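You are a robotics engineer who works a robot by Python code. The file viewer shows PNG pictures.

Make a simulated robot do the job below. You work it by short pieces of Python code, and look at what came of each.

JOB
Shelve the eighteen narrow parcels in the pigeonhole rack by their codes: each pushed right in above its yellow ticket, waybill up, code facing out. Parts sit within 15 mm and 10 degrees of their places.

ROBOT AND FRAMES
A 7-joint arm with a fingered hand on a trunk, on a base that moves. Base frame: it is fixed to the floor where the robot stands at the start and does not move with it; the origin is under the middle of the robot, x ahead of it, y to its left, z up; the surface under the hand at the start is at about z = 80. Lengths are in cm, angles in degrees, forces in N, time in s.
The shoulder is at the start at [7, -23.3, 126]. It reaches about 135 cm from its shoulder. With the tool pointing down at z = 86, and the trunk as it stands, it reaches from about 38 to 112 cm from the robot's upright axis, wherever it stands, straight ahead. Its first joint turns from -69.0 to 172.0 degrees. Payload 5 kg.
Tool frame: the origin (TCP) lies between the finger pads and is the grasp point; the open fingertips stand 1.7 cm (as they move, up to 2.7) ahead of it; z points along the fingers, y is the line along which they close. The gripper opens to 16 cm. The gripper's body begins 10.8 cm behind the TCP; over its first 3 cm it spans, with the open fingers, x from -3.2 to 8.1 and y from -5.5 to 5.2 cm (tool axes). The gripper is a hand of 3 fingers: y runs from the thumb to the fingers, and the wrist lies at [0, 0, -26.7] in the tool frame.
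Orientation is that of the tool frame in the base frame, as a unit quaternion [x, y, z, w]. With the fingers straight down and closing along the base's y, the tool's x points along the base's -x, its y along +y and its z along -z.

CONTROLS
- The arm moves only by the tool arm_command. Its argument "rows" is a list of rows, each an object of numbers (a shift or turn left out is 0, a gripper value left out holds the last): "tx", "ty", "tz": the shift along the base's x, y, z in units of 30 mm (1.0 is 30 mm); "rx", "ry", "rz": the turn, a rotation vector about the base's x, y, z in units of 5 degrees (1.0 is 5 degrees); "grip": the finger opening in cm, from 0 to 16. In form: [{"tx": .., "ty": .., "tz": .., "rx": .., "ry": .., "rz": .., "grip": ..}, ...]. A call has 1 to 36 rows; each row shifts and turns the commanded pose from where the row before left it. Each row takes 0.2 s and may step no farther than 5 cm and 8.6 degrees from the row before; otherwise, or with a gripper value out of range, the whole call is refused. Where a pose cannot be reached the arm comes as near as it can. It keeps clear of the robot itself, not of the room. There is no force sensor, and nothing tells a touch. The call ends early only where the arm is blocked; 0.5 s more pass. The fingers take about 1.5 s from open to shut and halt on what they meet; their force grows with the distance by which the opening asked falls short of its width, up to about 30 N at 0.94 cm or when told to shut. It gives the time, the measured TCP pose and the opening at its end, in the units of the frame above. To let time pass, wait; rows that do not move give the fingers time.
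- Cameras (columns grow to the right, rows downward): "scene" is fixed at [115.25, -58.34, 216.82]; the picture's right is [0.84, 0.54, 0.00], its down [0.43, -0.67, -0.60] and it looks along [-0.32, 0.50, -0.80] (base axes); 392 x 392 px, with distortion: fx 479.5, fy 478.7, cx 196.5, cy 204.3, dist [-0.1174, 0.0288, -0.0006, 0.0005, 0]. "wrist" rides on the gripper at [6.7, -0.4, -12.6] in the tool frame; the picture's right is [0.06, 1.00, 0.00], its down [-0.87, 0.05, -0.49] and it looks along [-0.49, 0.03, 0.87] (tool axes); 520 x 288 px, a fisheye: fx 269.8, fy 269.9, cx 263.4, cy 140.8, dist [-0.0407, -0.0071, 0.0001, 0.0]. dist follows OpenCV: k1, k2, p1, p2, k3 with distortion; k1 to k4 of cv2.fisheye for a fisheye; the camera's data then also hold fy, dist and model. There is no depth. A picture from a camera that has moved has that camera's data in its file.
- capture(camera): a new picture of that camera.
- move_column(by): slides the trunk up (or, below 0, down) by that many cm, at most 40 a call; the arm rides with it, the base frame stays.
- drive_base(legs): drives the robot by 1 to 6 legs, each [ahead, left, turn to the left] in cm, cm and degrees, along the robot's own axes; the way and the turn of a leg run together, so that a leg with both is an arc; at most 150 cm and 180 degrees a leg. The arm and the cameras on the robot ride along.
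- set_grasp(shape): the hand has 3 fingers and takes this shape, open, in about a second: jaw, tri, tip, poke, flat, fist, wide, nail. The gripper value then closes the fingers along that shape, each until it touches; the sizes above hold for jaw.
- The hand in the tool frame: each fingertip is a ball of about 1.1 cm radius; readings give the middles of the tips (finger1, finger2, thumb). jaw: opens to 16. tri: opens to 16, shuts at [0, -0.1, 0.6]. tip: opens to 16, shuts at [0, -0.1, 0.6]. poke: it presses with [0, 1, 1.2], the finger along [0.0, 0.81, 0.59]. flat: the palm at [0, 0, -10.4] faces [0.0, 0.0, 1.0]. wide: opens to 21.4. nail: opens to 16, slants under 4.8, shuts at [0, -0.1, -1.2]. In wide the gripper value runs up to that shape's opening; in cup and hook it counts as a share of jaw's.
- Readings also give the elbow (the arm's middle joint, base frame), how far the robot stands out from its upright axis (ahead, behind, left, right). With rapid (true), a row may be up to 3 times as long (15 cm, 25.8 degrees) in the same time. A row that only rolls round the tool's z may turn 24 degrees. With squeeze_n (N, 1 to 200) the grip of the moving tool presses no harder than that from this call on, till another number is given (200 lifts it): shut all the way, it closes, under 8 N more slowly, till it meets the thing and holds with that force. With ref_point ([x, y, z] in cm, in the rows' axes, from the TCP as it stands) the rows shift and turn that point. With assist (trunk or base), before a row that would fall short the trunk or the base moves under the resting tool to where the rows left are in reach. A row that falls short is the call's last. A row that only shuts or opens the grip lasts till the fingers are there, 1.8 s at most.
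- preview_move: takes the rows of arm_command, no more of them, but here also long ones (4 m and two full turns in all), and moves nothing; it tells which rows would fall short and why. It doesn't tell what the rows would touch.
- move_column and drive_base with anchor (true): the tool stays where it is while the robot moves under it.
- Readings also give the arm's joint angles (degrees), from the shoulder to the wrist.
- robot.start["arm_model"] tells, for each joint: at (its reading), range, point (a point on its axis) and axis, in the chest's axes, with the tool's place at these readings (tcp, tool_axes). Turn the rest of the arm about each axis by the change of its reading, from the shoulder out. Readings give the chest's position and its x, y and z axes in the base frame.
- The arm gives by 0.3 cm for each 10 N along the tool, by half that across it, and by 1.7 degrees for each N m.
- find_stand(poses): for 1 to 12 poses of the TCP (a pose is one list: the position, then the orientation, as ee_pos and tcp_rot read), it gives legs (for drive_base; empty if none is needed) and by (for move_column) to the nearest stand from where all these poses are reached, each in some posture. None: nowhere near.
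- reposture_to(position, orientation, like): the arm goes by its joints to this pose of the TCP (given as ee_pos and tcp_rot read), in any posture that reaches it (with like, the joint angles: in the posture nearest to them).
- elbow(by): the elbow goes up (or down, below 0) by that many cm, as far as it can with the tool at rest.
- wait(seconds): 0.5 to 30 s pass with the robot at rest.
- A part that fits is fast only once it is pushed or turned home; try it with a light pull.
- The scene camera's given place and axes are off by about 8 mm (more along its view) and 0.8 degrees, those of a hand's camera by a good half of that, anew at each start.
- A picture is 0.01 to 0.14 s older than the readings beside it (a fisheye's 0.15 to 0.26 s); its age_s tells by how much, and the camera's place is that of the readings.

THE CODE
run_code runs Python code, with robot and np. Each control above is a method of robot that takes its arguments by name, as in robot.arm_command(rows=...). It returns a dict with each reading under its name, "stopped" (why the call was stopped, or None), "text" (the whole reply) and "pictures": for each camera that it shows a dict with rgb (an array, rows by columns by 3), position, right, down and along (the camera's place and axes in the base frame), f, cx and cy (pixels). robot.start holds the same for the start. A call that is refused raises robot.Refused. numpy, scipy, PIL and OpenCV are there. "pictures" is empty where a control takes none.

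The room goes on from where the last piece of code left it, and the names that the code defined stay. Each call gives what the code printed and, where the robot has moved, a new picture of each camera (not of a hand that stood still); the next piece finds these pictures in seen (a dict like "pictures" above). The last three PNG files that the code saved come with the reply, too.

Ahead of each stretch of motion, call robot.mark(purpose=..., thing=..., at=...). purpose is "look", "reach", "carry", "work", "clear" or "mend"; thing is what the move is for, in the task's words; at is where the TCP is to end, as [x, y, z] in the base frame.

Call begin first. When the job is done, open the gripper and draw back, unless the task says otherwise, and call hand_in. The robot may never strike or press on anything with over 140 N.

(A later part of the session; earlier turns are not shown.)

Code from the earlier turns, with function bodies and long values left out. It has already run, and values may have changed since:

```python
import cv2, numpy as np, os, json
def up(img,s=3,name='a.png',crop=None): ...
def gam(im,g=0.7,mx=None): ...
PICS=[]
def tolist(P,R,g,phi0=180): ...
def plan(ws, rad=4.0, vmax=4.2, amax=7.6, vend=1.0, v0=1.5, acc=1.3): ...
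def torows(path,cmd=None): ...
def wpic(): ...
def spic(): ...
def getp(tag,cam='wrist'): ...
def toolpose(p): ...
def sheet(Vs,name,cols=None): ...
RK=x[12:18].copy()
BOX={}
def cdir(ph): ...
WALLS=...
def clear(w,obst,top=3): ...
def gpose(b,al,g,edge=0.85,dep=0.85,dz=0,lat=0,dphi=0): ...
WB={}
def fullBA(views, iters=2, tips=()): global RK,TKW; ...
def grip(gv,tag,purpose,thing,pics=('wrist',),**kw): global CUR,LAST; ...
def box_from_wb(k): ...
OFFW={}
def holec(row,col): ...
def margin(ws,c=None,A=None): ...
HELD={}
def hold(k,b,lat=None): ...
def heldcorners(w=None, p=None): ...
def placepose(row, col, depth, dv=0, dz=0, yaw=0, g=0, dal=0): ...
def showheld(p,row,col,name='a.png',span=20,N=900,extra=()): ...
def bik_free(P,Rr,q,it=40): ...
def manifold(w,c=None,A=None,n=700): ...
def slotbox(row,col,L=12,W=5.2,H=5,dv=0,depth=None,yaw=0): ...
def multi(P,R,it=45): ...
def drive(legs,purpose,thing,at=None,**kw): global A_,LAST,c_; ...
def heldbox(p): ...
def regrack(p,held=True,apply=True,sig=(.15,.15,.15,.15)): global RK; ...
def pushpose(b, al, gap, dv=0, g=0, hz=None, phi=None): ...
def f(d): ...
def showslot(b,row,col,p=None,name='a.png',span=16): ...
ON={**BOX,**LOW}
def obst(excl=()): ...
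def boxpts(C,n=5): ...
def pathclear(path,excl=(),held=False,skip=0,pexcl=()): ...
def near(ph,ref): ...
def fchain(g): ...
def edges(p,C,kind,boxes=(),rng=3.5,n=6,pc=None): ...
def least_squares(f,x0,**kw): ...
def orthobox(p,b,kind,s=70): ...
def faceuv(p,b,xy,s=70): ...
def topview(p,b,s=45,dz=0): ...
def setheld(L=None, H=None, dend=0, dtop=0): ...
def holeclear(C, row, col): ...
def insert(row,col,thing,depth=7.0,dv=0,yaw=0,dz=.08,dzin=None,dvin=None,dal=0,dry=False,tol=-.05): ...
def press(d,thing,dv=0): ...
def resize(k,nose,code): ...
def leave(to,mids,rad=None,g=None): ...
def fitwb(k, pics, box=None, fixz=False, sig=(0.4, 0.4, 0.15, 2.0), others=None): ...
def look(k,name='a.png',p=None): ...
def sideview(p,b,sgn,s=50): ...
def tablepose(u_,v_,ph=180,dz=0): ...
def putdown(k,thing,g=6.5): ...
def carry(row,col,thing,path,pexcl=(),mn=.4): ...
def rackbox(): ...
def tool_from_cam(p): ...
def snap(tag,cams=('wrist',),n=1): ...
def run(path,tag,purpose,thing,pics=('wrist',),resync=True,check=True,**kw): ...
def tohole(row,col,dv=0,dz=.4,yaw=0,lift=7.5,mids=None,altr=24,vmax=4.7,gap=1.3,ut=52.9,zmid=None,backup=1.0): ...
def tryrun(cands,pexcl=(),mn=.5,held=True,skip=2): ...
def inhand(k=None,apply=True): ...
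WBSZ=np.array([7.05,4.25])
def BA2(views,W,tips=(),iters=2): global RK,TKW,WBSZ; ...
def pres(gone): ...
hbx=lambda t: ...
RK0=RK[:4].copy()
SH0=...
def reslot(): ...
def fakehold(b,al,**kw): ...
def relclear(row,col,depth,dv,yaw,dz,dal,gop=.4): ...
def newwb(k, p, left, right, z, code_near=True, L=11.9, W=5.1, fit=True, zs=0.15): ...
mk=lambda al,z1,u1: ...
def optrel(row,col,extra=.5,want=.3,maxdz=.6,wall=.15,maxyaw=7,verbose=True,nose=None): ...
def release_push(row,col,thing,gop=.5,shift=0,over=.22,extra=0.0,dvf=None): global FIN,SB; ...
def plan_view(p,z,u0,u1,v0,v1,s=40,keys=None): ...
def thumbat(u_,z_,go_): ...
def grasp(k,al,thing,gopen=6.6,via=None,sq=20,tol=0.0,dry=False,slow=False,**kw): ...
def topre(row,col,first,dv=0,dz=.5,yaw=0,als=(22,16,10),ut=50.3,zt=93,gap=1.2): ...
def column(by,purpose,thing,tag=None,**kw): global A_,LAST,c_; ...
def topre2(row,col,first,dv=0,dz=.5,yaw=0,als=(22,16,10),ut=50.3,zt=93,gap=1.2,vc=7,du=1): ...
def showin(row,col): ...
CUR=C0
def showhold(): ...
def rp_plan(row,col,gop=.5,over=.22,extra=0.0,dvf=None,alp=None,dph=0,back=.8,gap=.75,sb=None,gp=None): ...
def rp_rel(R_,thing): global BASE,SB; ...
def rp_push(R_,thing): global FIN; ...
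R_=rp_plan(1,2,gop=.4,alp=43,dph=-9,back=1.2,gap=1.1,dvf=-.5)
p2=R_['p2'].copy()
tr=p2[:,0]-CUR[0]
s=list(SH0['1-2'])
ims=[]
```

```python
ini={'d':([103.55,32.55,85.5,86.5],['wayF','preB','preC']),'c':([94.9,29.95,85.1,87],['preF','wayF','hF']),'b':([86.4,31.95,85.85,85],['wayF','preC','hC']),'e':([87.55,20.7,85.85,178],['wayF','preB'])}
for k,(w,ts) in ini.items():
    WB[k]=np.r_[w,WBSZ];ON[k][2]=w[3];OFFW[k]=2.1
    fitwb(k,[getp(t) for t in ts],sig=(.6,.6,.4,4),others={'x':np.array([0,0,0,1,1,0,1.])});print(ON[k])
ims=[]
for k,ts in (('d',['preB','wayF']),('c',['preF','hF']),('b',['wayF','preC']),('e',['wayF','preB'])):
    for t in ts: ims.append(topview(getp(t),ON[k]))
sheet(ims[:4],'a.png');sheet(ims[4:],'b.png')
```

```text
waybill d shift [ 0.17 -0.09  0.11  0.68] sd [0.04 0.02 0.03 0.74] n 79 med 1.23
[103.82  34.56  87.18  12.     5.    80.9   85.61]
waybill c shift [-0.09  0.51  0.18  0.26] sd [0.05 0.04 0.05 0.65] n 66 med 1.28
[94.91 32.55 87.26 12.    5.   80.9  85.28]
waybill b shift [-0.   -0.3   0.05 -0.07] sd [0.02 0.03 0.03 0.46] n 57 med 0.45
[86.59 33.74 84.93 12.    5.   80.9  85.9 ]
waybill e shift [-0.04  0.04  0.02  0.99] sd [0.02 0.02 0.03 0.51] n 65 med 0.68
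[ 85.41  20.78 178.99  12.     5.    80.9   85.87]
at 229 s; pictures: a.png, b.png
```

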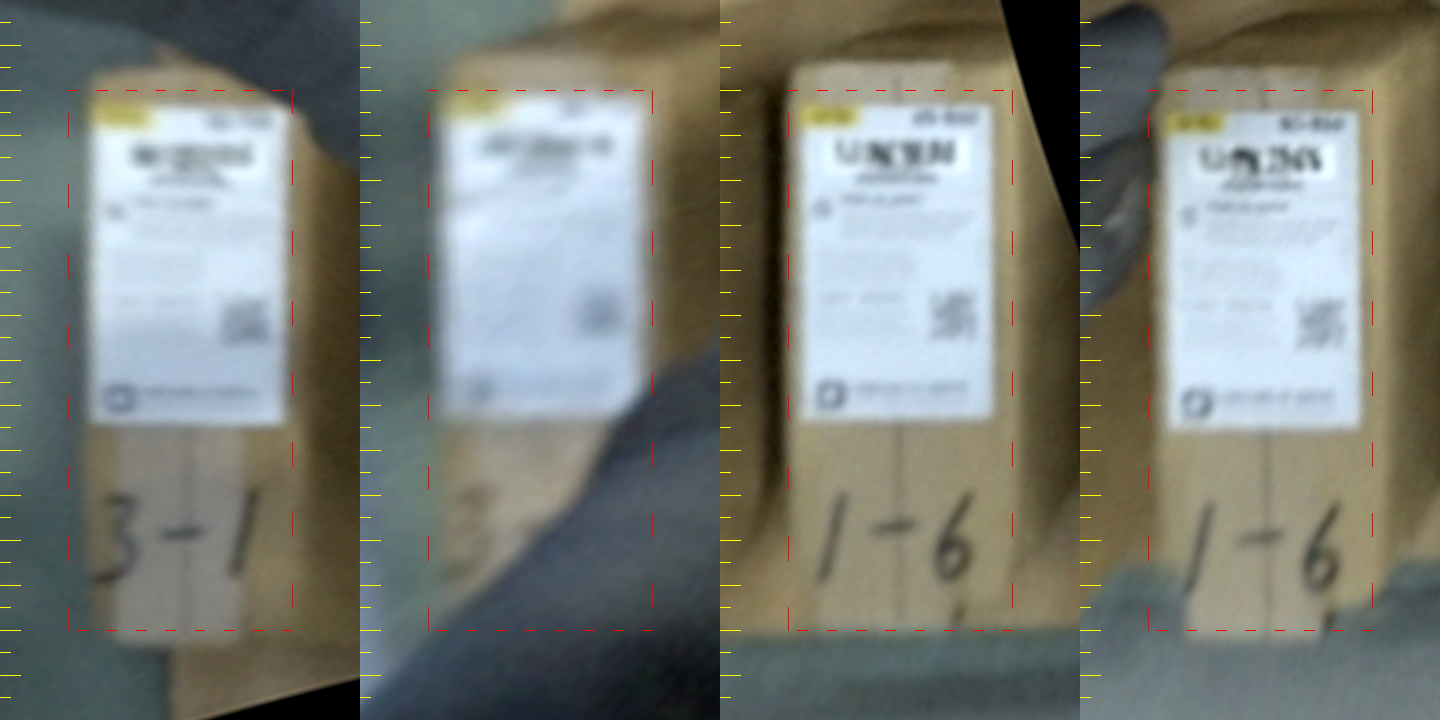

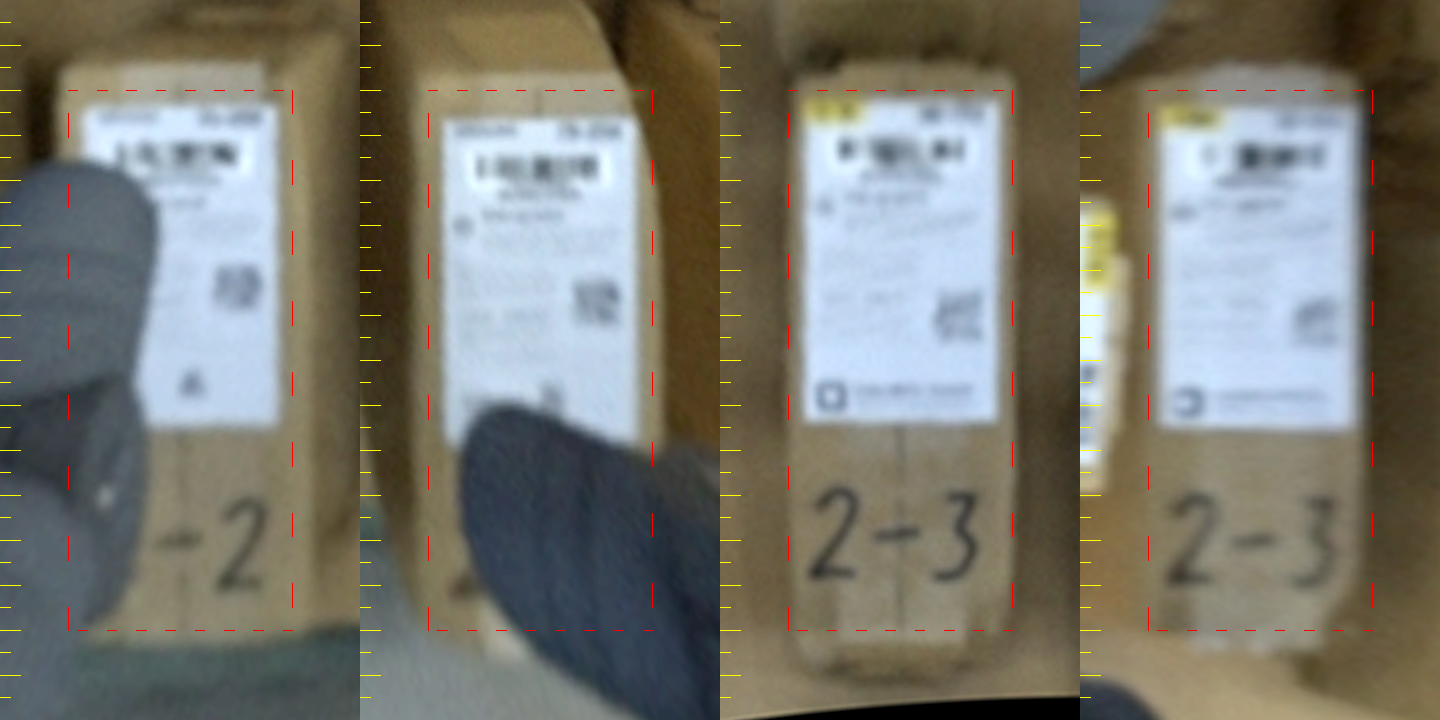

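```python
for k in 'bcde': resize(k,.55,.3)
ON['b'][4]=5.35;ON['c'][4]=5.15;ON['d'][4]=4.95;ON['e'][4]=5.0
ON['f'][3]=12.8;ON['f'][0]=100.35
for al in (10,22,32):
  for lat in (0,-.3):
    g=gpose(ON['f'],al,6.2,lat=lat);print('f',al,lat,clear(g,obst(('f',))))
for k in 'cbd':
  for ph in (0,180):
    for al in (0,5):
      for edge in (3.5,4.9):
        b=ON[k].copy();b[2]+=ph;g=gpose(b,al,b[4]+.8,edge=edge,dep=.75);print(k,ph,al,edge,g[:4],clear(g,obst((k,))))
```

```text
f 10 0 [(-0.84, 'c', 'rear'), (-0.52, 'c', 'front'), (2.42, 'e', 'rear')]
f 10 -0.3 [(-1.05, 'c', 'rear'), (-0.63, 'c', 'front'), (2.45, 'board', 'rear')]
f 22 0 [(-1.04, 'c', 'rear'), (-0.72, 'c', 'front'), (1.84, 'board', 'rear')]
f 22 -0.3 [(-1.31, 'c', 'rear'), (-0.87, 'c', 'front'), (1.84, 'board', 'rear')]
f 32 0 [(-1.32, 'c', 'rear'), (-0.76, 'c', 'front'), (1.38, 'board', 'rear')]
f 32 -0.3 [(-1.47, 'c', 'rear'), (-1.04, 'c', 'front'), (1.38, 'board', 'rear')]
c 0 0 3.5 [94.97 33.85 85.13 87.26] [(-0.23, 'b', 'thumb'), (0.49, 'd', 'front'), (0.49, 'd', 'rear')]
c 0 0 4.9 [94.9  32.45 85.13 87.26] [(-0.18, 'b', 'thumb'), (0.49, 'd', 'front'), (0.49, 'd', 'rear')]
c 0 5 3.5 [94.97 33.91 85.   87.26] [(-0.28, 'b', 'thumb'), (0.38, 'd', 'rear'), (0.49, 'd', 'front')]
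c 0 5 4.9 [94.9  32.51 85.   87.26] [(-0.23, 'b', 'thumb'), (0.38, 'd', 'rear'), (0.49, 'd', 'front')]
c 180 0 3.5 [ 94.83  31.01  85.13 267.26] [(-0.18, 'b', 'front'), (-0.07, 'b', 'rear'), (0.49, 'd', 'thumb')]
c 180 0 4.9 [ 94.9   32.4   85.13 267.26] [(-0.23, 'b', 'front'), (-0.12, 'b', 'rear'), (0.49, 'd', 'thumb')]
c 180 5 3.5 [ 94.83  30.95  85.   267.26] [(-0.18, 'b', 'front'), (-0.18, 'b', 'rear'), (0.44, 'd', 'thumb')]
c 180 5 4.9 [ 94.9   32.35  85.   267.26] [(-0.23, 'b', 'front'), (-0.23, 'b', 'rear'), (0.44, 'd', 'thumb')]
b 0 0 3.5 [86.7  35.03 85.75 84.93] [(-0.0, 'A', 'thumb'), (0.23, 'c', 'rear'), (0.34, 'c', 'front')]
b 0 0 4.9 [86.58 33.64 85.75 84.93] [(-0.04, 'A', 'thumb'), (0.28, 'c', 'rear'), (0.39, 'c', 'front')]
b 0 5 3.5 [86.71 35.09 85.62 84.93] [(-0.05, 'A', 'thumb'), (0.12, 'c', 'rear'), (0.33, 'c', 'front')]
b 0 5 4.9 [86.58 33.7  85.62 84.93] [(-0.09, 'A', 'thumb'), (0.17, 'c', 'rear'), (0.39, 'c', 'front')]
b 180 0 3.5 [ 86.45  32.2   85.75 264.93] [(-0.11, 'A', 'rear'), (-0.04, 'A', 'front'), (0.39, 'c', 'thumb')]
b 180 0 4.9 [ 86.57  33.59  85.75 264.93] [(-0.08, 'A', 'rear'), (-0.0, 'A', 'front'), (0.34, 'c', 'thumb')]
b 180 5 3.5 [ 86.44  32.14  85.62 264.93] [(-0.2, 'A', 'rear'), (-0.04, 'A', 'front'), (0.34, 'c', 'thumb')]
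b 180 5 4.9 [ 86.57  33.53  85.62 264.93] [(-0.17, 'A', 'rear'), (-0.0, 'A', 'front'), (0.29, 'c', 'thumb')]
d 0 0 3.5 [103.89  35.86  85.46  87.18] [(0.77, 'c', 'thumb'), (1.38, 'shelf', 'cam'), (2.68, 'wall', 'rear')]
d 0 0 4.9 [103.82  34.46  85.46  87.18] [(0.77, 'c', 'thumb'), (2.75, 'wall', 'rear'), (2.78, 'shelf', 'cam')]
d 0 5 3.5 [103.89  35.92  85.33  87.18] [(0.22, 'shelf', 'cam'), (0.7, 'c', 'thumb'), (2.65, 'wall', 'rear')]
d 0 5 4.9 [103.82  34.52  85.33  87.18] [(0.7, 'c', 'thumb'), (1.62, 'shelf', 'cam'), (2.72, 'wall', 'rear')]
d 180 0 3.5 [103.74  33.01  85.46 267.18] [(0.76, 'c', 'rear'), (0.77, 'c', 'front'), (2.88, 'board', 'front')]
d 180 0 4.9 [103.81  34.41  85.46 267.18] [(0.76, 'c', 'rear'), (0.77, 'c', 'front'), (2.82, 'wall', 'thumb')]
d 180 5 3.5 [103.74  32.95  85.33 267.18] [(0.64, 'c', 'rear'), (0.76, 'c', 'front'), (2.62, 'board', 'rear')]
d 180 5 4.9 [103.81  34.35  85.33 267.18] [(0.65, 'c', 'rear'), (0.77, 'c', 'front'), (2.62, 'board', 'rear')]
at 229 s; pictures: none, as the robot has not moved
```

```python
b=ON['c']
for edge in (2.2,3.0,4.0):
  for lat in (0.2,.3,.4):
    g=gpose(b,1,b[4]+.7,edge=edge,dep=.7,lat=lat);print(edge,lat,g,clear(g,obst(),4))
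to=gpose(b,1,5.9,edge=3,dep=.7,lat=.3,dz=5.5);g=gpose(b,1,5.9,edge=3,dep=.7,lat=.3)
mids=[[52.5,-13,91,177,30,5.9],[52.5,6,96,172,20,5.9],[76,25,98,125,6,5.9]]
path=leave(to,[np.array(m,float) for m in mids]);print(len(path),pathclear(path[1:]))
rows,_=torows(np.vstack([path,(to+g)/2,g]));print(robot.preview_move(rows=rows)['text'][:300])
```

```text
2.2 0.2 [94.83 35.17 85.15 87.26  1.    5.85] [(-0.41, 'b', 'thumb'), (0.15, 'c', 'front'), (0.15, 'c', 'rear'), (0.55, 'c', 'thumb')]
2.2 0.3 [94.73 35.18 85.15 87.26  1.    5.85] [(-0.5, 'b', 'thumb'), (0.05, 'c', 'front'), (0.05, 'c', 'rear'), (0.65, 'c', 'thumb')]
2.2 0.4 [94.63 35.18 85.15 87.26  1.    5.85] [(-0.58, 'b', 'thumb'), (-0.05, 'c', 'front'), (-0.05, 'c', 'rear'), (0.75, 'c', 'thumb')]
3.0 0.2 [94.79 34.37 85.15 87.26  1.    5.85] [(-0.39, 'b', 'thumb'), (0.15, 'c', 'front'), (0.15, 'c', 'rear'), (0.55, 'c', 'thumb')]
3.0 0.3 [94.69 34.38 85.15 87.26  1.    5.85] [(-0.47, 'b', 'thumb'), (0.05, 'c', 'front'), (0.05, 'c', 'rear'), (0.65, 'c', 'thumb')]
3.0 0.4 [94.59 34.38 85.15 87.26  1.    5.85] [(-0.55, 'b', 'thumb'), (-0.05, 'c', 'front'), (-0.05, 'c', 'rear'), (0.75, 'c', 'thumb')]
4.0 0.2 [94.75 33.37 85.15 87.26  1.    5.85] [(-0.35, 'b', 'thumb'), (0.15, 'c', 'front'), (0.15, 'c', 'rear'), (0.55, 'c', 'thumb')]
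4.0 0.3 [94.65 33.38 85.15 87.26  1.    5.85] [(-0.44, 'b', 'thumb'), (0.05, 'c', 'front'), (0.05, 'c', 'rear'), (0.65, 'c', 'thumb')]
4.0 0.4 [94.55 33.38 85.15 87.26  1.    5.85] [(-0.52, 'b', 'thumb'), (-0.05, 'c', 'front'), (-0.05, 'c', 'rear'), (0.75, 'c', 'thumb')]
clearance [('1-2', (1.42, 'front')), ('shelf', (2.64, 'cam')), ('1-3', (2.77, 'thumb')), ('b', (3.27, 'thumb')), ('c', (3.81, 'rear'))]
20 1.42
every row is in reach
fingertips at the last pose, as now bent (base frame): [[89.1, 55.0, 84.5], [89.4, 52.0, 84.7], [81.7, 52.2, 84.7]]
at 229 s; pictures: scene, wrist
```

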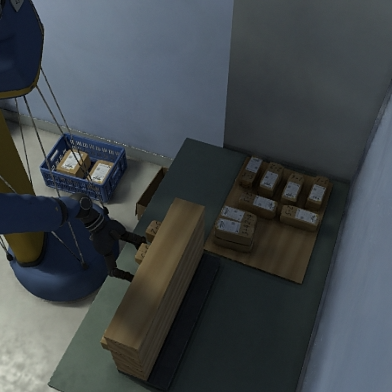

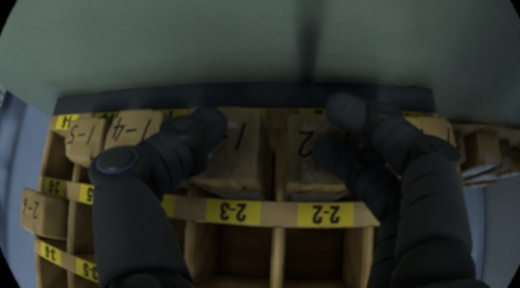

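```python
to=gpose(b,1,5.9,edge=3.5,dep=.7,lat=-.25,dz=5.5)
path=leave(to,[np.array(m,float) for m in mids]);print(len(path),pathclear(path[1:]))
run(path,'prec','reach','parcel 1-6')
p=wpic()
for k in 'cbd': fitwb(k,[p],sig=(.4,.4,.12,2));print(ON[k])
sheet([plan_view(p,85.6,80,110,20,44,s=36)],'b.png');look('c');up(gam(p['rgb'][::-1,::-1]),3,'w.png')
```

```text
clearance [('1-2', (1.37, 'front')), ('1-3', (2.72, 'thumb')), ('shelf', (3.16, 'cam')), ('b', (3.47, 'thumb')), ('d', (3.78, 'rear'))]
21 1.37
prec t 233.8 meas [95.2  33.89 90.58 87.28  1.2   5.76] err [-0.02  0.04 -0.07  0.02  0.2  -0.14] q [  78.   22. -105.   40.  -70.    7.  143.] stopped None
   settled err [-0.13 -0.01 -0.13  0.05  0.12]
waybill c shift [-0.09  0.07 -0.15  0.3 ] sd [0.01 0.04 0.07 0.43] n 34 med 0.26
[94.8  32.5  87.56 12.85  5.15 80.9  85.13]
waybill b shift [-0.24 -0.16  0.03  0.42] sd [0.07 0.04 0.11 0.83] n 17 med 0.11
[86.32 33.45 85.35 12.85  5.35 80.9  85.93]
waybill d shift [-0.22 -0.23 -0.01 -0.33] sd [0.09 0.04 0.12 0.94] n 14 med 0.15
[103.61  34.2   86.85  12.85   4.95  80.9   85.6 ]
at 234 s; pictures: scene, wrist, b.png, a.png, w.png
```

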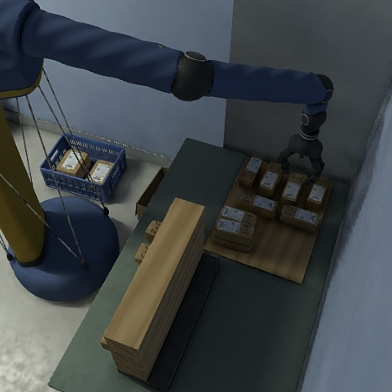

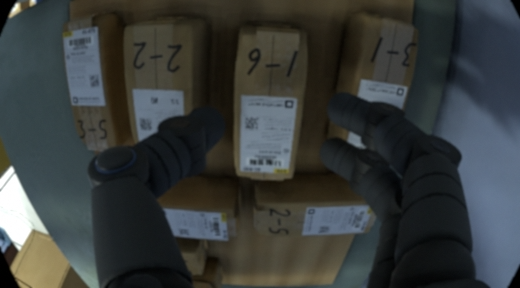

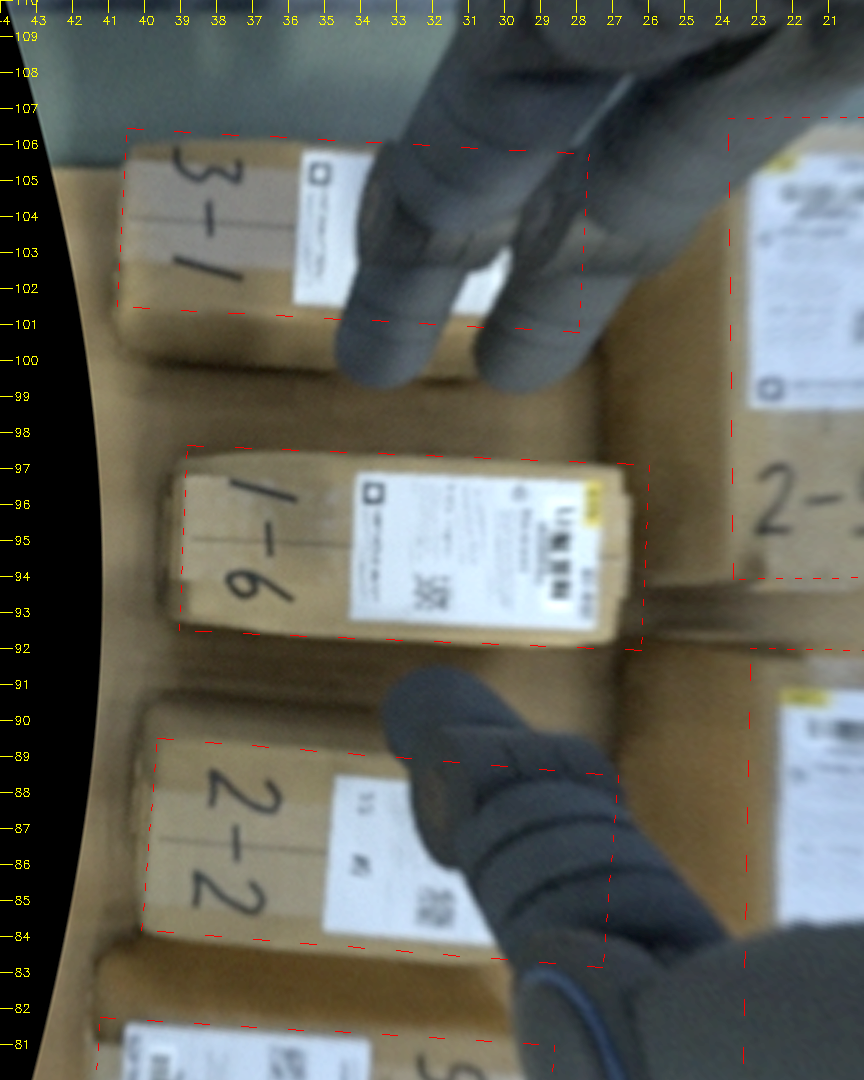

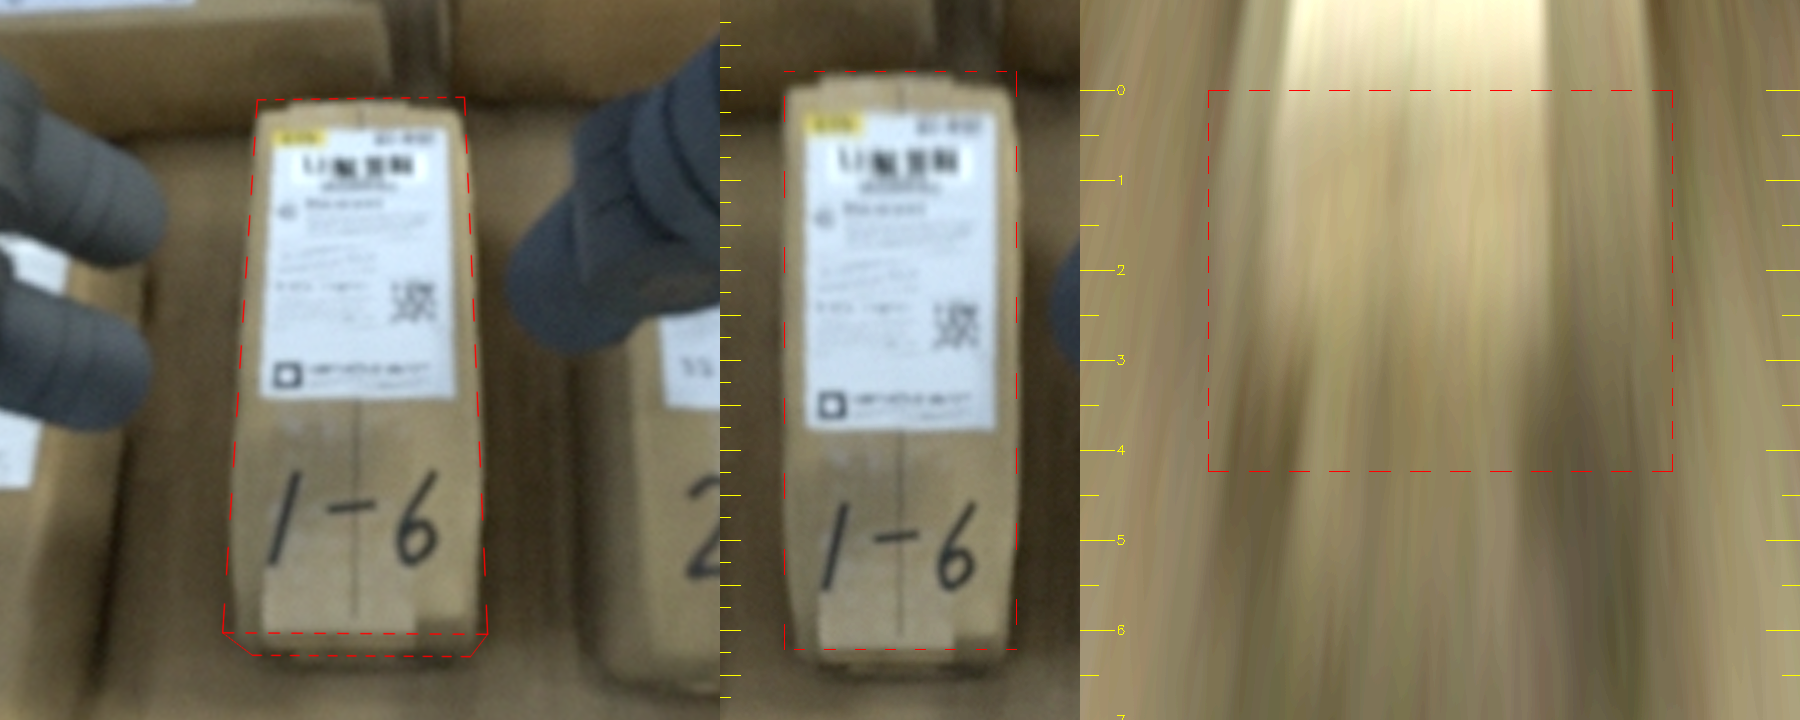

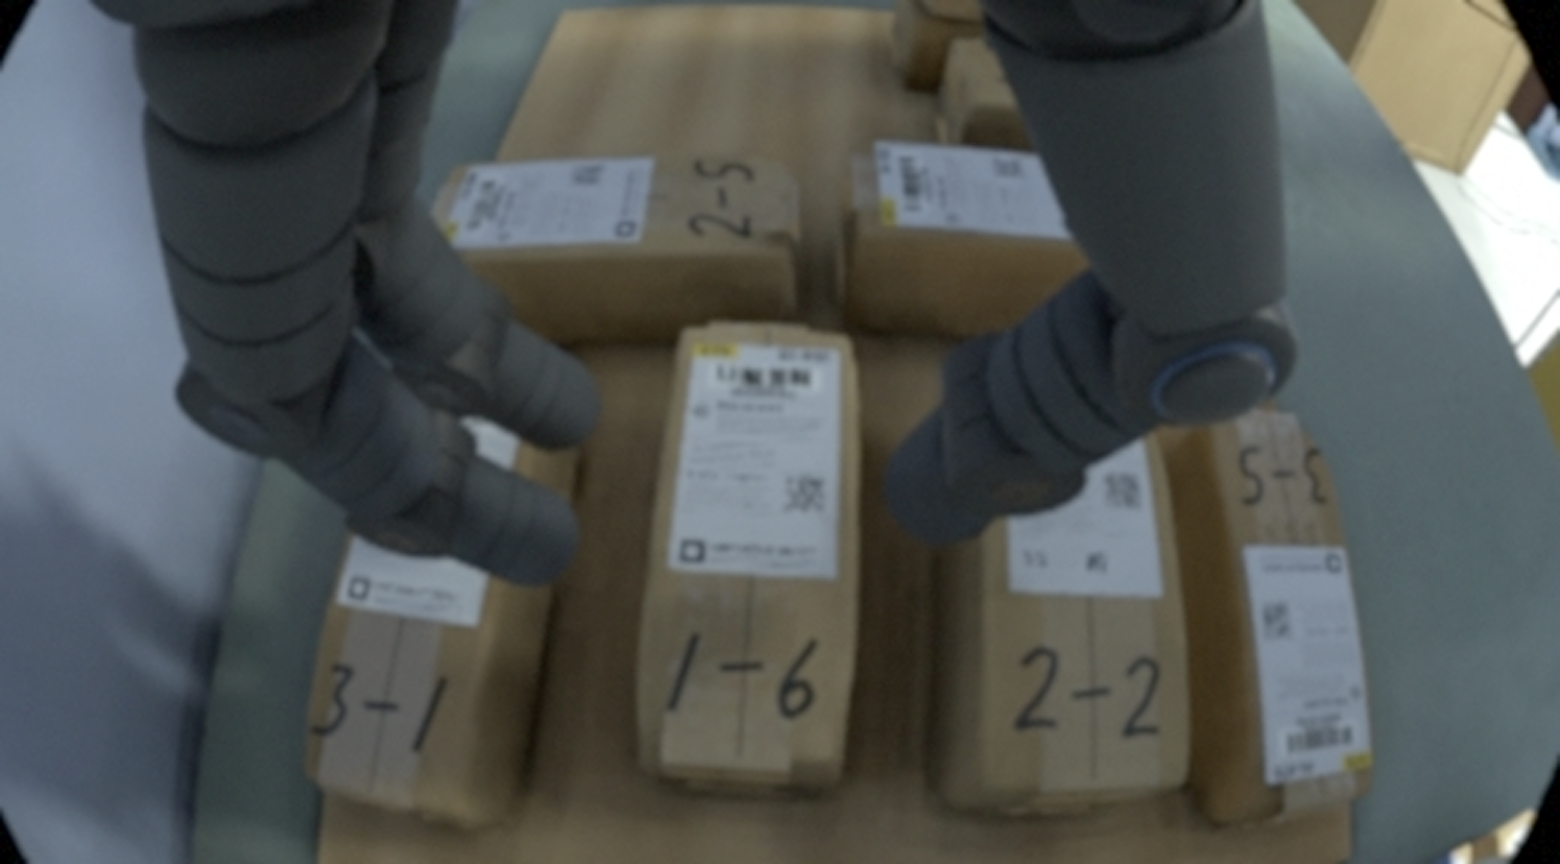

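```python
OFFW['f']=1.975;newwb('f',wpic(),(640,241),(655,158),85.85,L=12.8,W=5.1,zs=.12)
ON['c'][4]=5.22
for lat in (-.1,-.2,-.3):
    g=gpose(ON['c'],1,5.95,edge=3.5,dep=.72,lat=lat);print(lat,clear(g,obst(),4))
grasp('c',1,'parcel 1-6',gopen=5.95,slow=True,tol=-.05,edge=3.5,dep=.72,lat=-.17);showhold()
```

```text
f width 4.15 phi 179.5
waybill f shift [ 0.07 -0.07 -0.05  0.65] sd [0.03 0.11 0.1  0.82] n 26 med 0.14
[100.14  21.26 180.19  12.8    5.1   80.9   85.8 ]
-0.1 [(-0.1, 'b', 'thumb'), (0.26, 'd', 'front'), (0.27, 'c', 'thumb'), (0.28, 'd', 'rear')]
-0.2 [(-0.01, 'b', 'thumb'), (0.17, 'c', 'thumb'), (0.17, 'd', 'front'), (0.18, 'd', 'rear')]
-0.3 [(0.06, 'c', 'thumb'), (0.08, 'b', 'thumb'), (0.08, 'd', 'front'), (0.09, 'd', 'rear')]
clearance [('b', (-0.04, 'thumb')), ('c', (0.19, 'thumb')), ('d', (0.2, 'front')), ('shelf', (3.14, 'cam'))]
hc t 237.1 meas [95.23 34.09 85.08 87.44  0.89  4.97] err [ 0.21  0.16  0.1  -0.12 -0.11  4.97] q [  74.   18. -106.   32.  -66.    8.  139.] stopped None
   settled err [ 0.07  0.02 -0.04 -0.15 -0.04]
[[1.55, 3.38, 0.65], [-1.52, 3.41, 0.61], [0.03, -3.69, 0.39]]
{'k': 'c', 'al': np.float64(0.9558959198699168), 'ax': np.float64(1.4582249448693068), 'lat': 0.0, 'dz': np.float64(-4.046691904165044), 'L': np.float64(12.85), 'W': 5.02, 'H': np.float64(4.2310500402906825), 'pitch': 0.0, 'dphi': 0.0} lat before 0.23833345022878175
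at 237 s; pictures: scene, wrist, a.png
```

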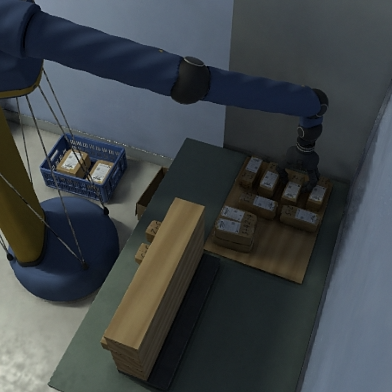

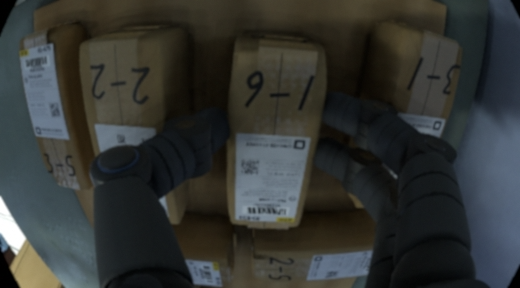

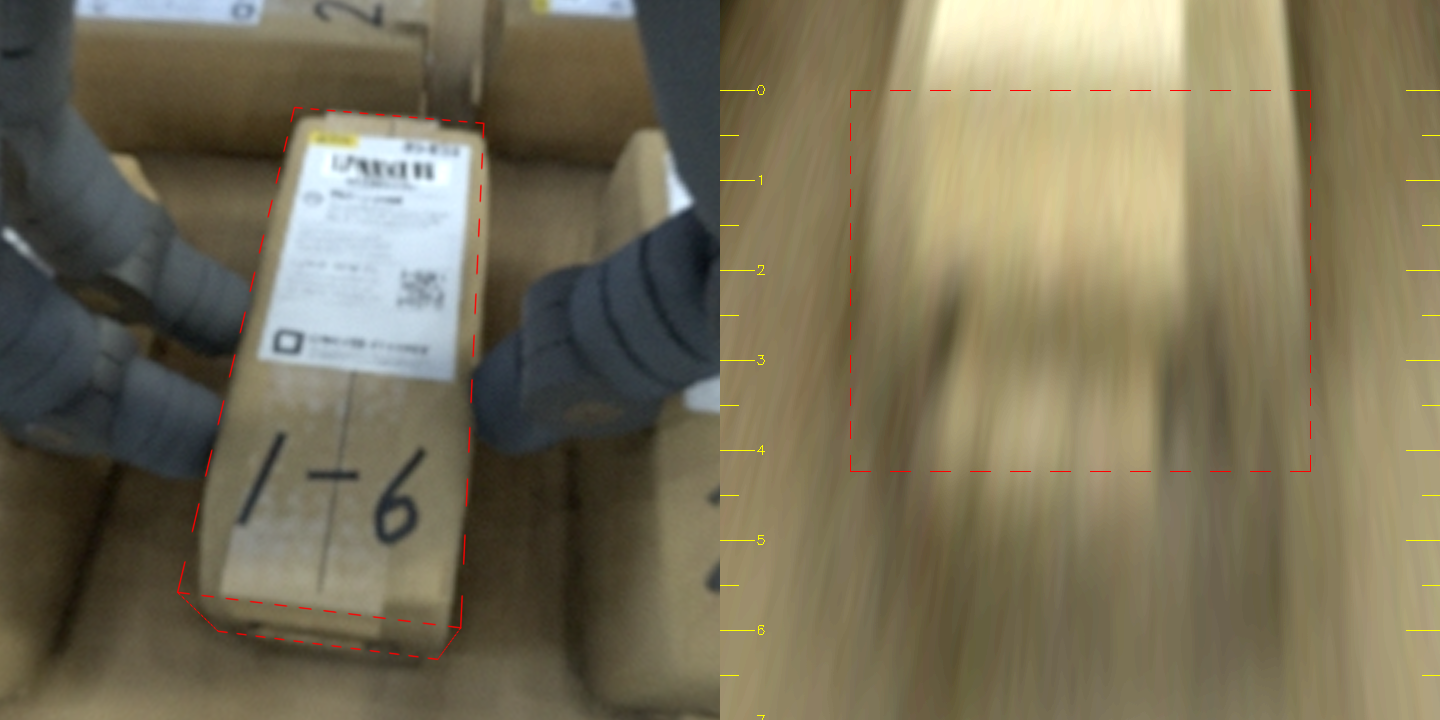

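```python
print(WALLS['table'])
tp=tablepose(62,21,180,dz=.03);g=CUR.copy()
ws=[CUR,np.r_[g[:2],g[2]+7,g[3:]],[78,27,93.5,135,1,0],np.r_[tp[:2],tp[2]+6.5,180,tp[4],0],tp]
path=plan(ws,rad=[3,8,3.5],vmax=4.2,amax=7.8,vend=.4,v0=1.0,acc=1.0);path[:,5]=0
print(len(path),pathclear(path[2:],held=True,pexcl=('table',)))
run(path,'dnc','carry','parcel 1-6');showhold()
```

```text
[ 81.   -7.    0.   66.  106.   70.   80.1]
clearance [('b', (1.5, 'thumb')), ('d', (1.83, 'front')), ('f', (2.12, 'parcel')), ('table', (2.37, 'rear')), ('e', (2.42, 'parcel'))]
19 1.5
dnc t 241.3 meas [ 60.55  20.99  84.22 180.13   0.67   4.94] err [ 0.01 -0.01  0.04  0.13 -0.28  4.94] q [  79.   44. -120.  106.  -56.  -18.   87.] stopped None
   settled err [ 0.   -0.2  -0.07  0.16 -0.17]
at 241 s; pictures: scene, wrist, a.png
```

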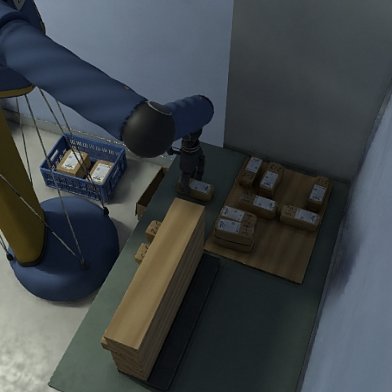

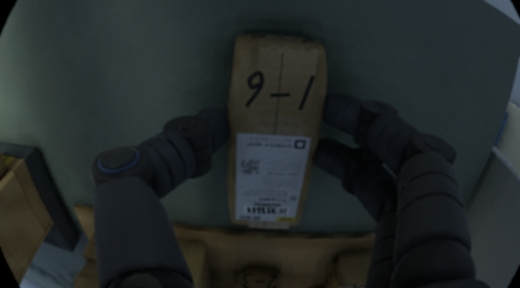

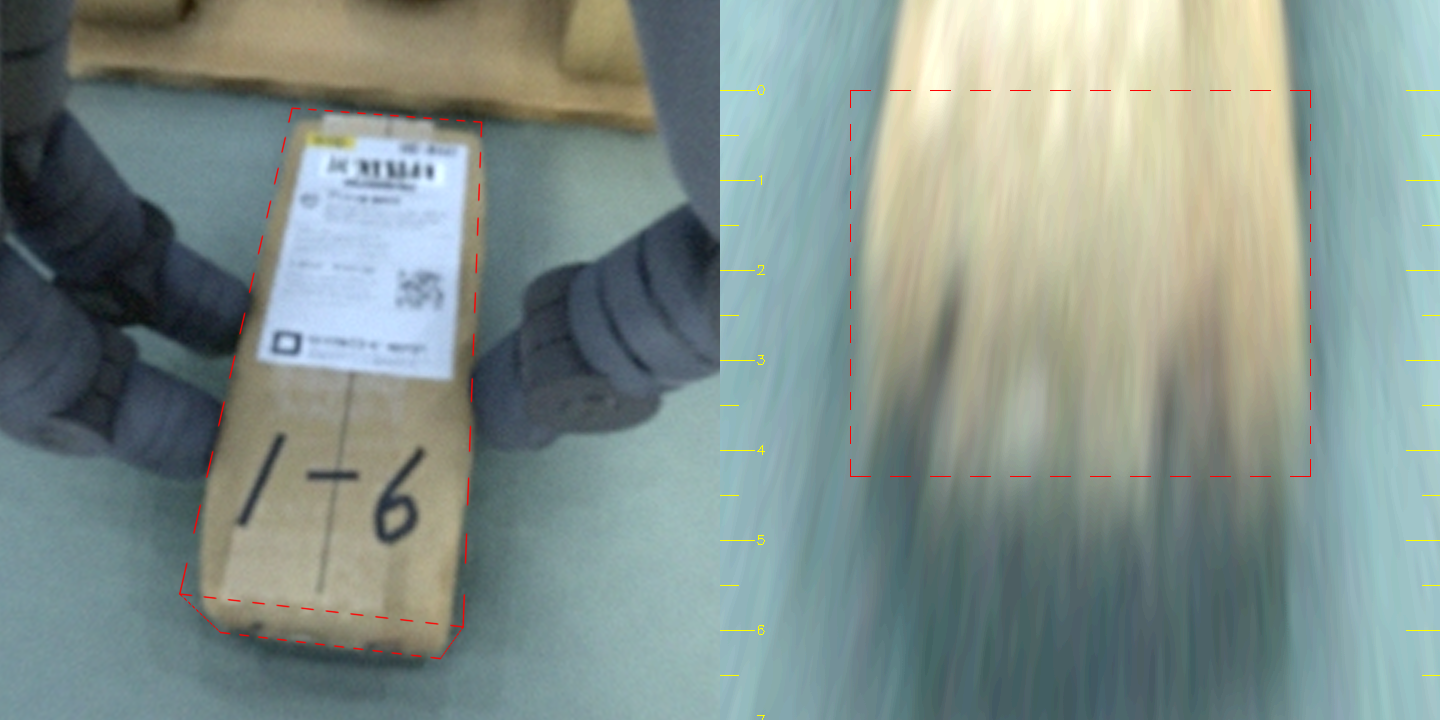

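```python
def regrip_move(k,al,thing,g=6.5,**kw):
    hb=heldbox(wpic());hb[3:5]-=.4;hb[2]=near(hb[2],180);hb[5]=WALLS['table'][6];hb[6]=hb[5]+HELD['H'];ON[k]=hb;BOX[k]=hb
    WB[k]=np.array([*(hb[:2]-OFFW.get(k,2.1)*cdir(hb[2])[:2]),hb[6],hb[2],*WBSZ]);print(hb)
    o_=CUR.copy();o_[5]=g;to=gpose(hb,al,g,**kw)
    path=np.vstack([o_,plan([o_,to],vmax=2.5,amax=7,vend=.8,v0=1.2,acc=.8)])
    print(len(path),pathclear(path[1:]) ,min(clear(w,obst(),1)[0] for w in path))
    run(path,'rg'+k,'reach',thing)
    fitwb(k,[wpic()],sig=(.4,.4,.25,2));print(ON[k],'grip target',gpose(ON[k],al,g,**kw),CUR);look(k)
regrip_move('c',22,'parcel 1-6')
```

```text
[ 62.    20.79 180.16  12.85   5.12  80.1   84.33]
clearance [('c', (-0.94, 'thumb'))]
6 -0.94 (0.68, 'c', 'thumb')
rgc t 242.9 meas [ 57.57  21.03  83.62 180.04  22.16   6.52] err [-0.02  0.25  0.14 -0.12  0.16  0.02] q [  76.   40. -124.  115.  -58.  -49.  101.] stopped None
   settled err [-0.02  0.21  0.13 -0.02  0.12]
waybill c shift [-0.36  0.05 -0.1  -0.6 ] sd [0.08 0.01 0.05 0.4 ] n 35 med 0.2
[ 61.63  20.87 179.56  12.85   5.12  80.1   84.24] grip target [ 57.22  20.9   83.38 179.56  22.     6.5 ] [ 57.57  20.99  83.61 180.14  22.12   6.5 ]
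at 243 s; pictures: scene, wrist, a.png
```

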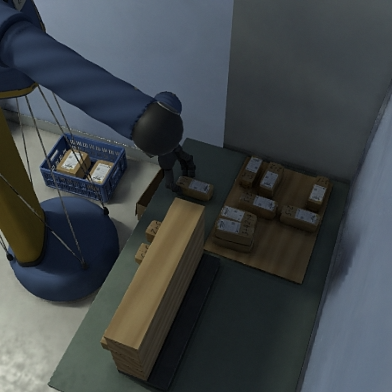

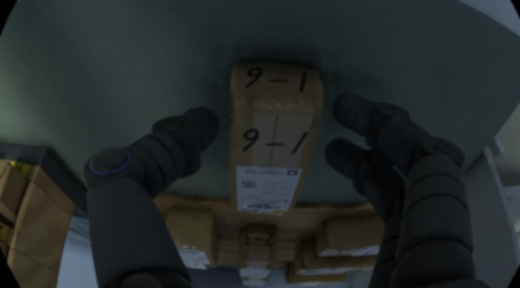

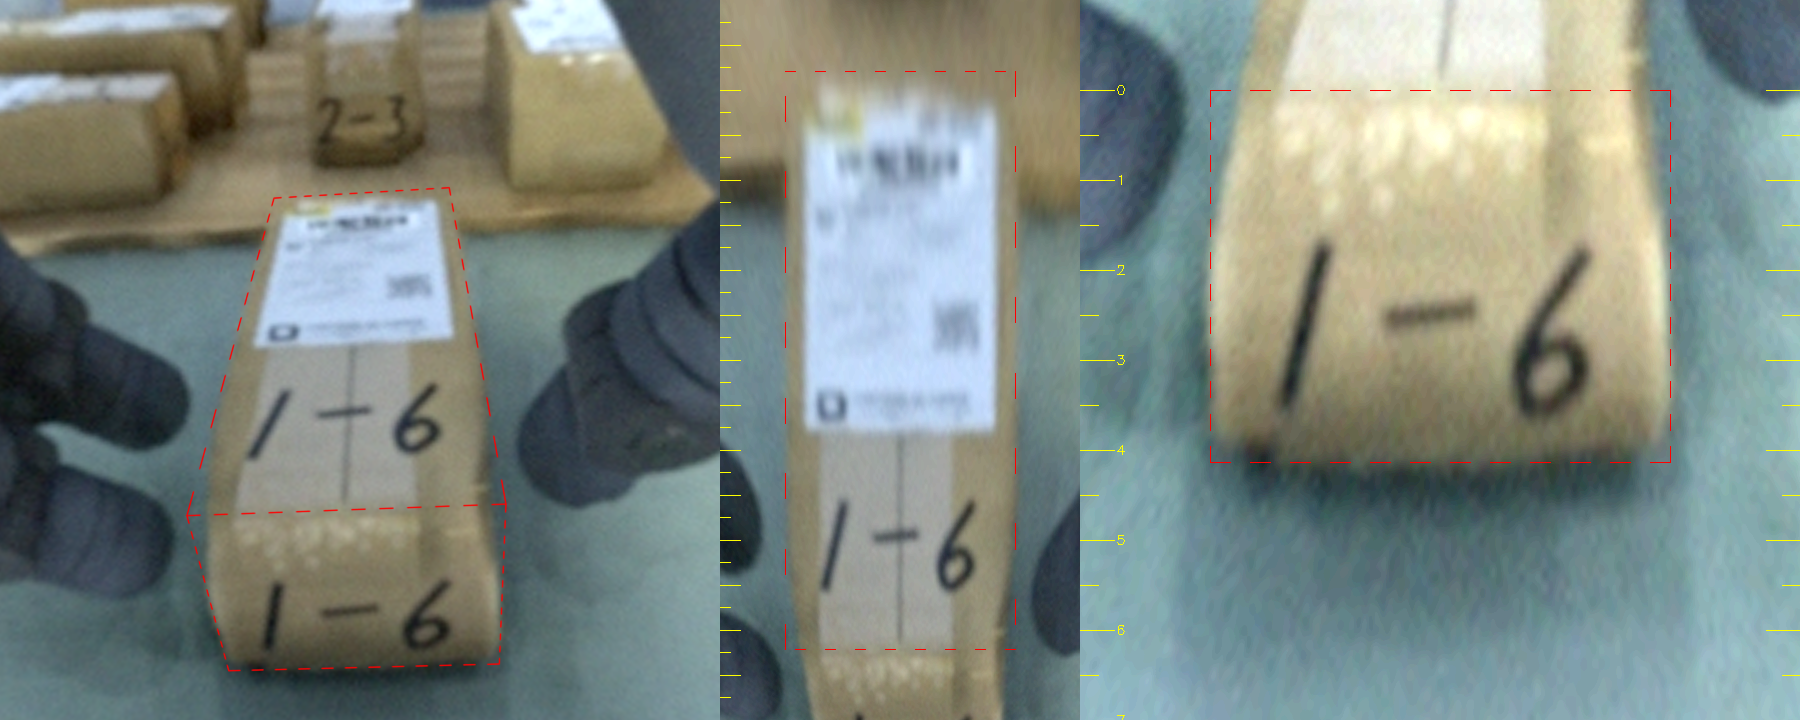

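```python
def closeat(k,al,thing,sq=20,**kw):
    b=ON[k];g=gpose(b,al,CUR[5],**kw);sh=g.copy();sh[5]=0
    r=run(np.array([g,sh]),'h'+k,'reach',thing,squeeze_n=sq);print(r['fingertips'])
    hold(k,b);ON.pop(k);CUR[5]=0;HELD['W']=r['opening']+.15
    if not 4.3<r['opening']<5.8 or abs(r['fingertips'][0][1]-r['fingertips'][1][1])>.45: raise RuntimeError('odd opening')
closeat('c',22,'parcel 1-6',edge=1.0,dep=.9);showhold()
HELD['W']=5.15
optrel(1,6,extra=.55,wall=.2,want=.35)
def fromtable(row,col,dv=0,dz=.5,alms=(22,16),zm=93,yaw=0):
    pre=placepose(row,col,-1.2,dv,dz,yaw);pre[3]=near(pre[3],180);g=CUR.copy();u1=min(50.3,60.2-HELD['ax']-HELD['L']/2);out=[]
    for alm in alms:
        alm=min(alm,pre[4])
        ws=[CUR,[g[0]-.7,g[1]-1,g[2]+5,180,g[4]-1.5,0],[u1+.6,8,zm,180,alm,0],[u1,-4,zm-1 if row==1 else (zm+pre[2])/2,180,alm,0],[u1,pre[1]+.3,pre[2]+.3,pre[3],pre[4]-2,0],pre]
        path=plan(ws,rad=[3,7,7,2],vmax=4.6,amax=7.8);path[:,5]=0;out.append(path)
    return out
path=tryrun(fromtable(1,6),mn=.9,skip=1)
```

```text
hc t 244.4 meas [ 57.31  20.79  83.35 179.73  22.23   4.91] err [-0.06 -0.11  0.02  0.17  0.23  4.91] q [  76.   40. -124.  115.  -59.  -49.  102.] stopped None
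   settled err [ 0.12 -0.14  0.01  0.11  0.29]
[[1.44, 3.51, 0.66], [-1.56, 3.46, 0.57], [0.0, -3.61, 0.39]]
{'k': 'c', 'al': np.float64(22.289764914816576), 'ax': np.float64(4.141214600790143), 'lat': 0.0, 'dz': np.float64(-3.2364455177631584), 'L': np.float64(12.85), 'W': 4.96, 'H': np.float64(4.135366122054734), 'pitch': 0.0, 'dphi': 0.0} lat before -0.1359630299544145
1-6 depth 6.97 dv,yaw,dz,dal [-0.57  7.    0.59 -0.61] nose 0.45 clear {'2-6': 0.73, '1-5': 0.3} gaps [0.51 0.19 0.51 1.29]
clearance [('1-3', (0.88, 'parcel')), ('1-4', (0.88, 'parcel')), ('rack', (1.2, 'parcel')), ('2-1', (1.34, 'parcel')), ('1-5', (1.36, 'parcel'))]
clearance [('1-3', (0.89, 'parcel')), ('1-4', (0.91, 'parcel')), ('rack', (1.2, 'parcel')), ('1-5', (1.36, 'parcel')), ('2-1', (1.67, 'parcel'))]
Traceback (most recent call last):
  File "code131", line 16, in <module>
    path=tryrun(fromtable(1,6),mn=.9,skip=1)
  File "code70", line 10, in tryrun
    raise RuntimeError('no candidate')
RuntimeError: no candidate
at 244 s; pictures: scene, wrist, a.png
```

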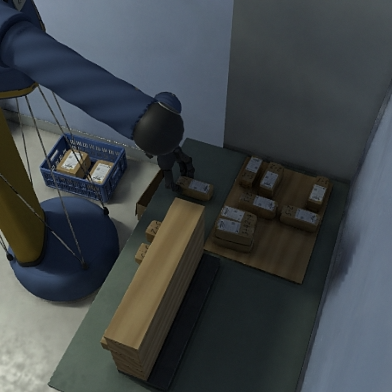

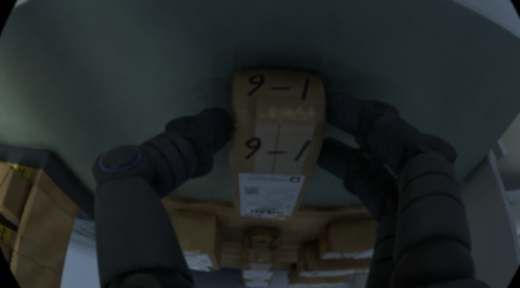

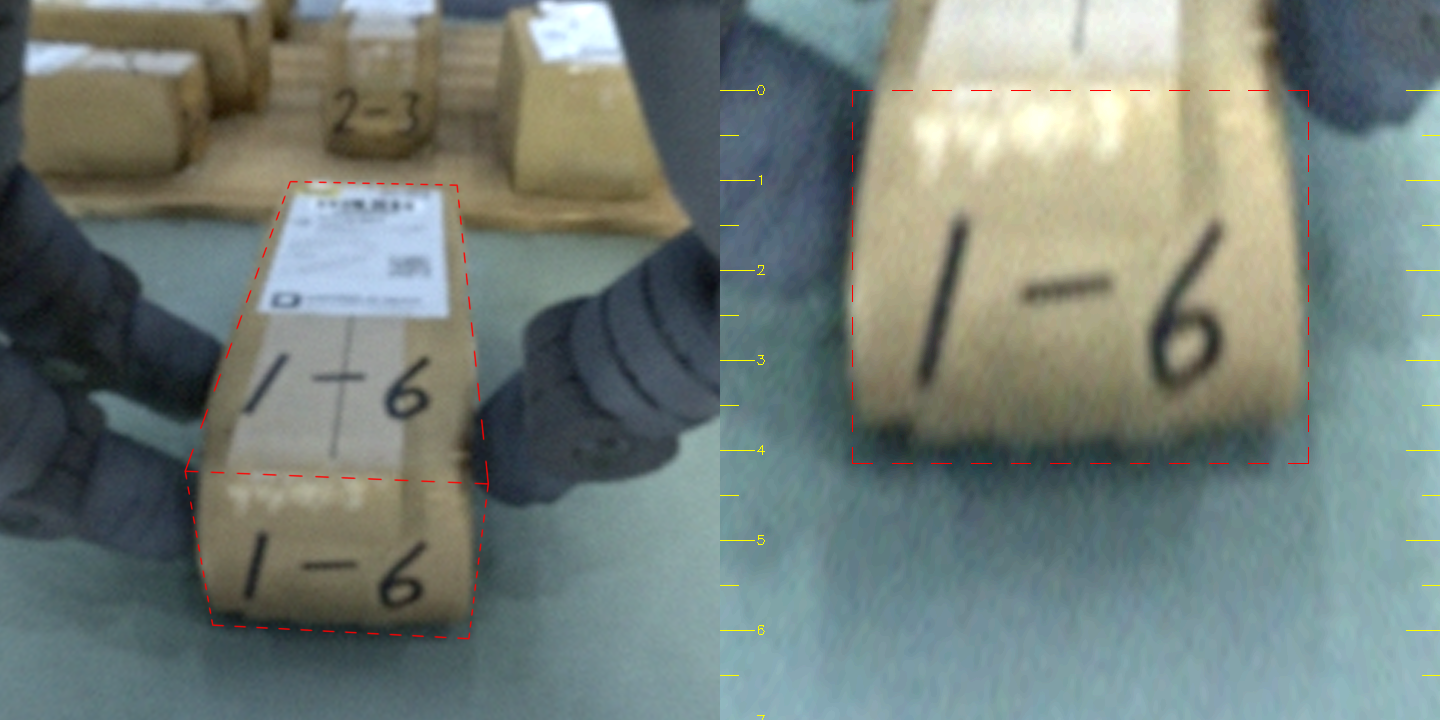

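```python
def fromtable(row,col,dv=0,dz=.5,alms=(22,16),zm=93,yaw=0):
    pre=placepose(row,col,-1.2,dv,dz,yaw);pre[3]=near(pre[3],180);g=CUR.copy();u1=min(50.3,60.2-HELD['ax']-HELD['L']/2);u2=u1-(.8 if col>2 else 0);out=[]
    for alm in alms:
        alm=min(alm,pre[4])
        ws=[CUR,[g[0]-.7,g[1]-1,g[2]+5,180,g[4]-1.5,0],[u1+.6,8,zm,180,alm,0],[u1,-4,zm-1 if row==1 else (zm+pre[2])/2,180,alm,0],[u2,pre[1]+.3,pre[2]+.3,pre[3],pre[4]-2,0],pre]
        if col>2: ws.insert(4,[u2,-17,(ws[3][2]*1.5+pre[2])/2.5,180,(2*alm+pre[4])/3,0])
        path=plan(ws,rad=[3,7,7,7,2] if col>2 else [3,7,7,2],vmax=4.6,amax=7.8);path[:,5]=0;out.append(path)
    return out
path=tryrun(fromtable(1,6,dv=-.1,alms=(20,16)),mn=1.1,skip=1)
carry(1,6,'parcel 1-6',path);inhand()
```

```text
clearance [('rack', (1.2, 'parcel')), ('2-1', (1.47, 'parcel')), ('1-3', (1.59, 'parcel')), ('1-4', (1.68, 'parcel')), ('1-1', (1.69, 'parcel'))]
20 every row is in reach
fingertips at the last pose, as now bent (base frame): [[59.8, -29.4, 87.6], [62.5, -28.8, 88.7], [62.6, -36.0, 88.3]]
20 rows
clearance [('rack', (1.2, 'parcel')), ('2-1', (1.47, 'parcel')), ('1-3', (1.59, 'parcel')), ('1-4', (1.68, 'parcel')), ('1-1', (1.69, 'parcel'))]
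pic t 249.5 meas [ 53.74 -44.43  88.68 180.49  22.26   4.9 ] err [-0.04  0.04  0.01  0.15 -0.03  4.9 ] q [  69.  111. -129.  111.  -10.  -17.   14.] stopped None
   settled err [ 0.15 -0.03 -0.01  0.14 -0.02]
[[1.44, 3.51, 0.66], [-1.56, 3.46, 0.57], [0.0, -3.61, 0.39]]
rack shift [ 0.13  0.01  0.05 -0.04  0.28] sd [0.08 0.03 0.03 0.14] n 3 med 0.24 -> [ 65.58 -26.01  83.98   0.3 ]
at grip: waybill along/lat/z/yaw [-0.16  0.05  0.15  0.18] size [7.15 4.16] edges [7 8 8 8]
since grip: nose-down, yaw, dx,dy,dz [ 0.67 -0.18  0.   -0.   -0.06] edges [8 8 8 8]
in hand: yaw -0.1 lat at TCP 0.07 waybill centre [6.29 0.06 0.91] model top 0.9 model centre 6.12
at 249 s; pictures: scene, wrist, a.png
```

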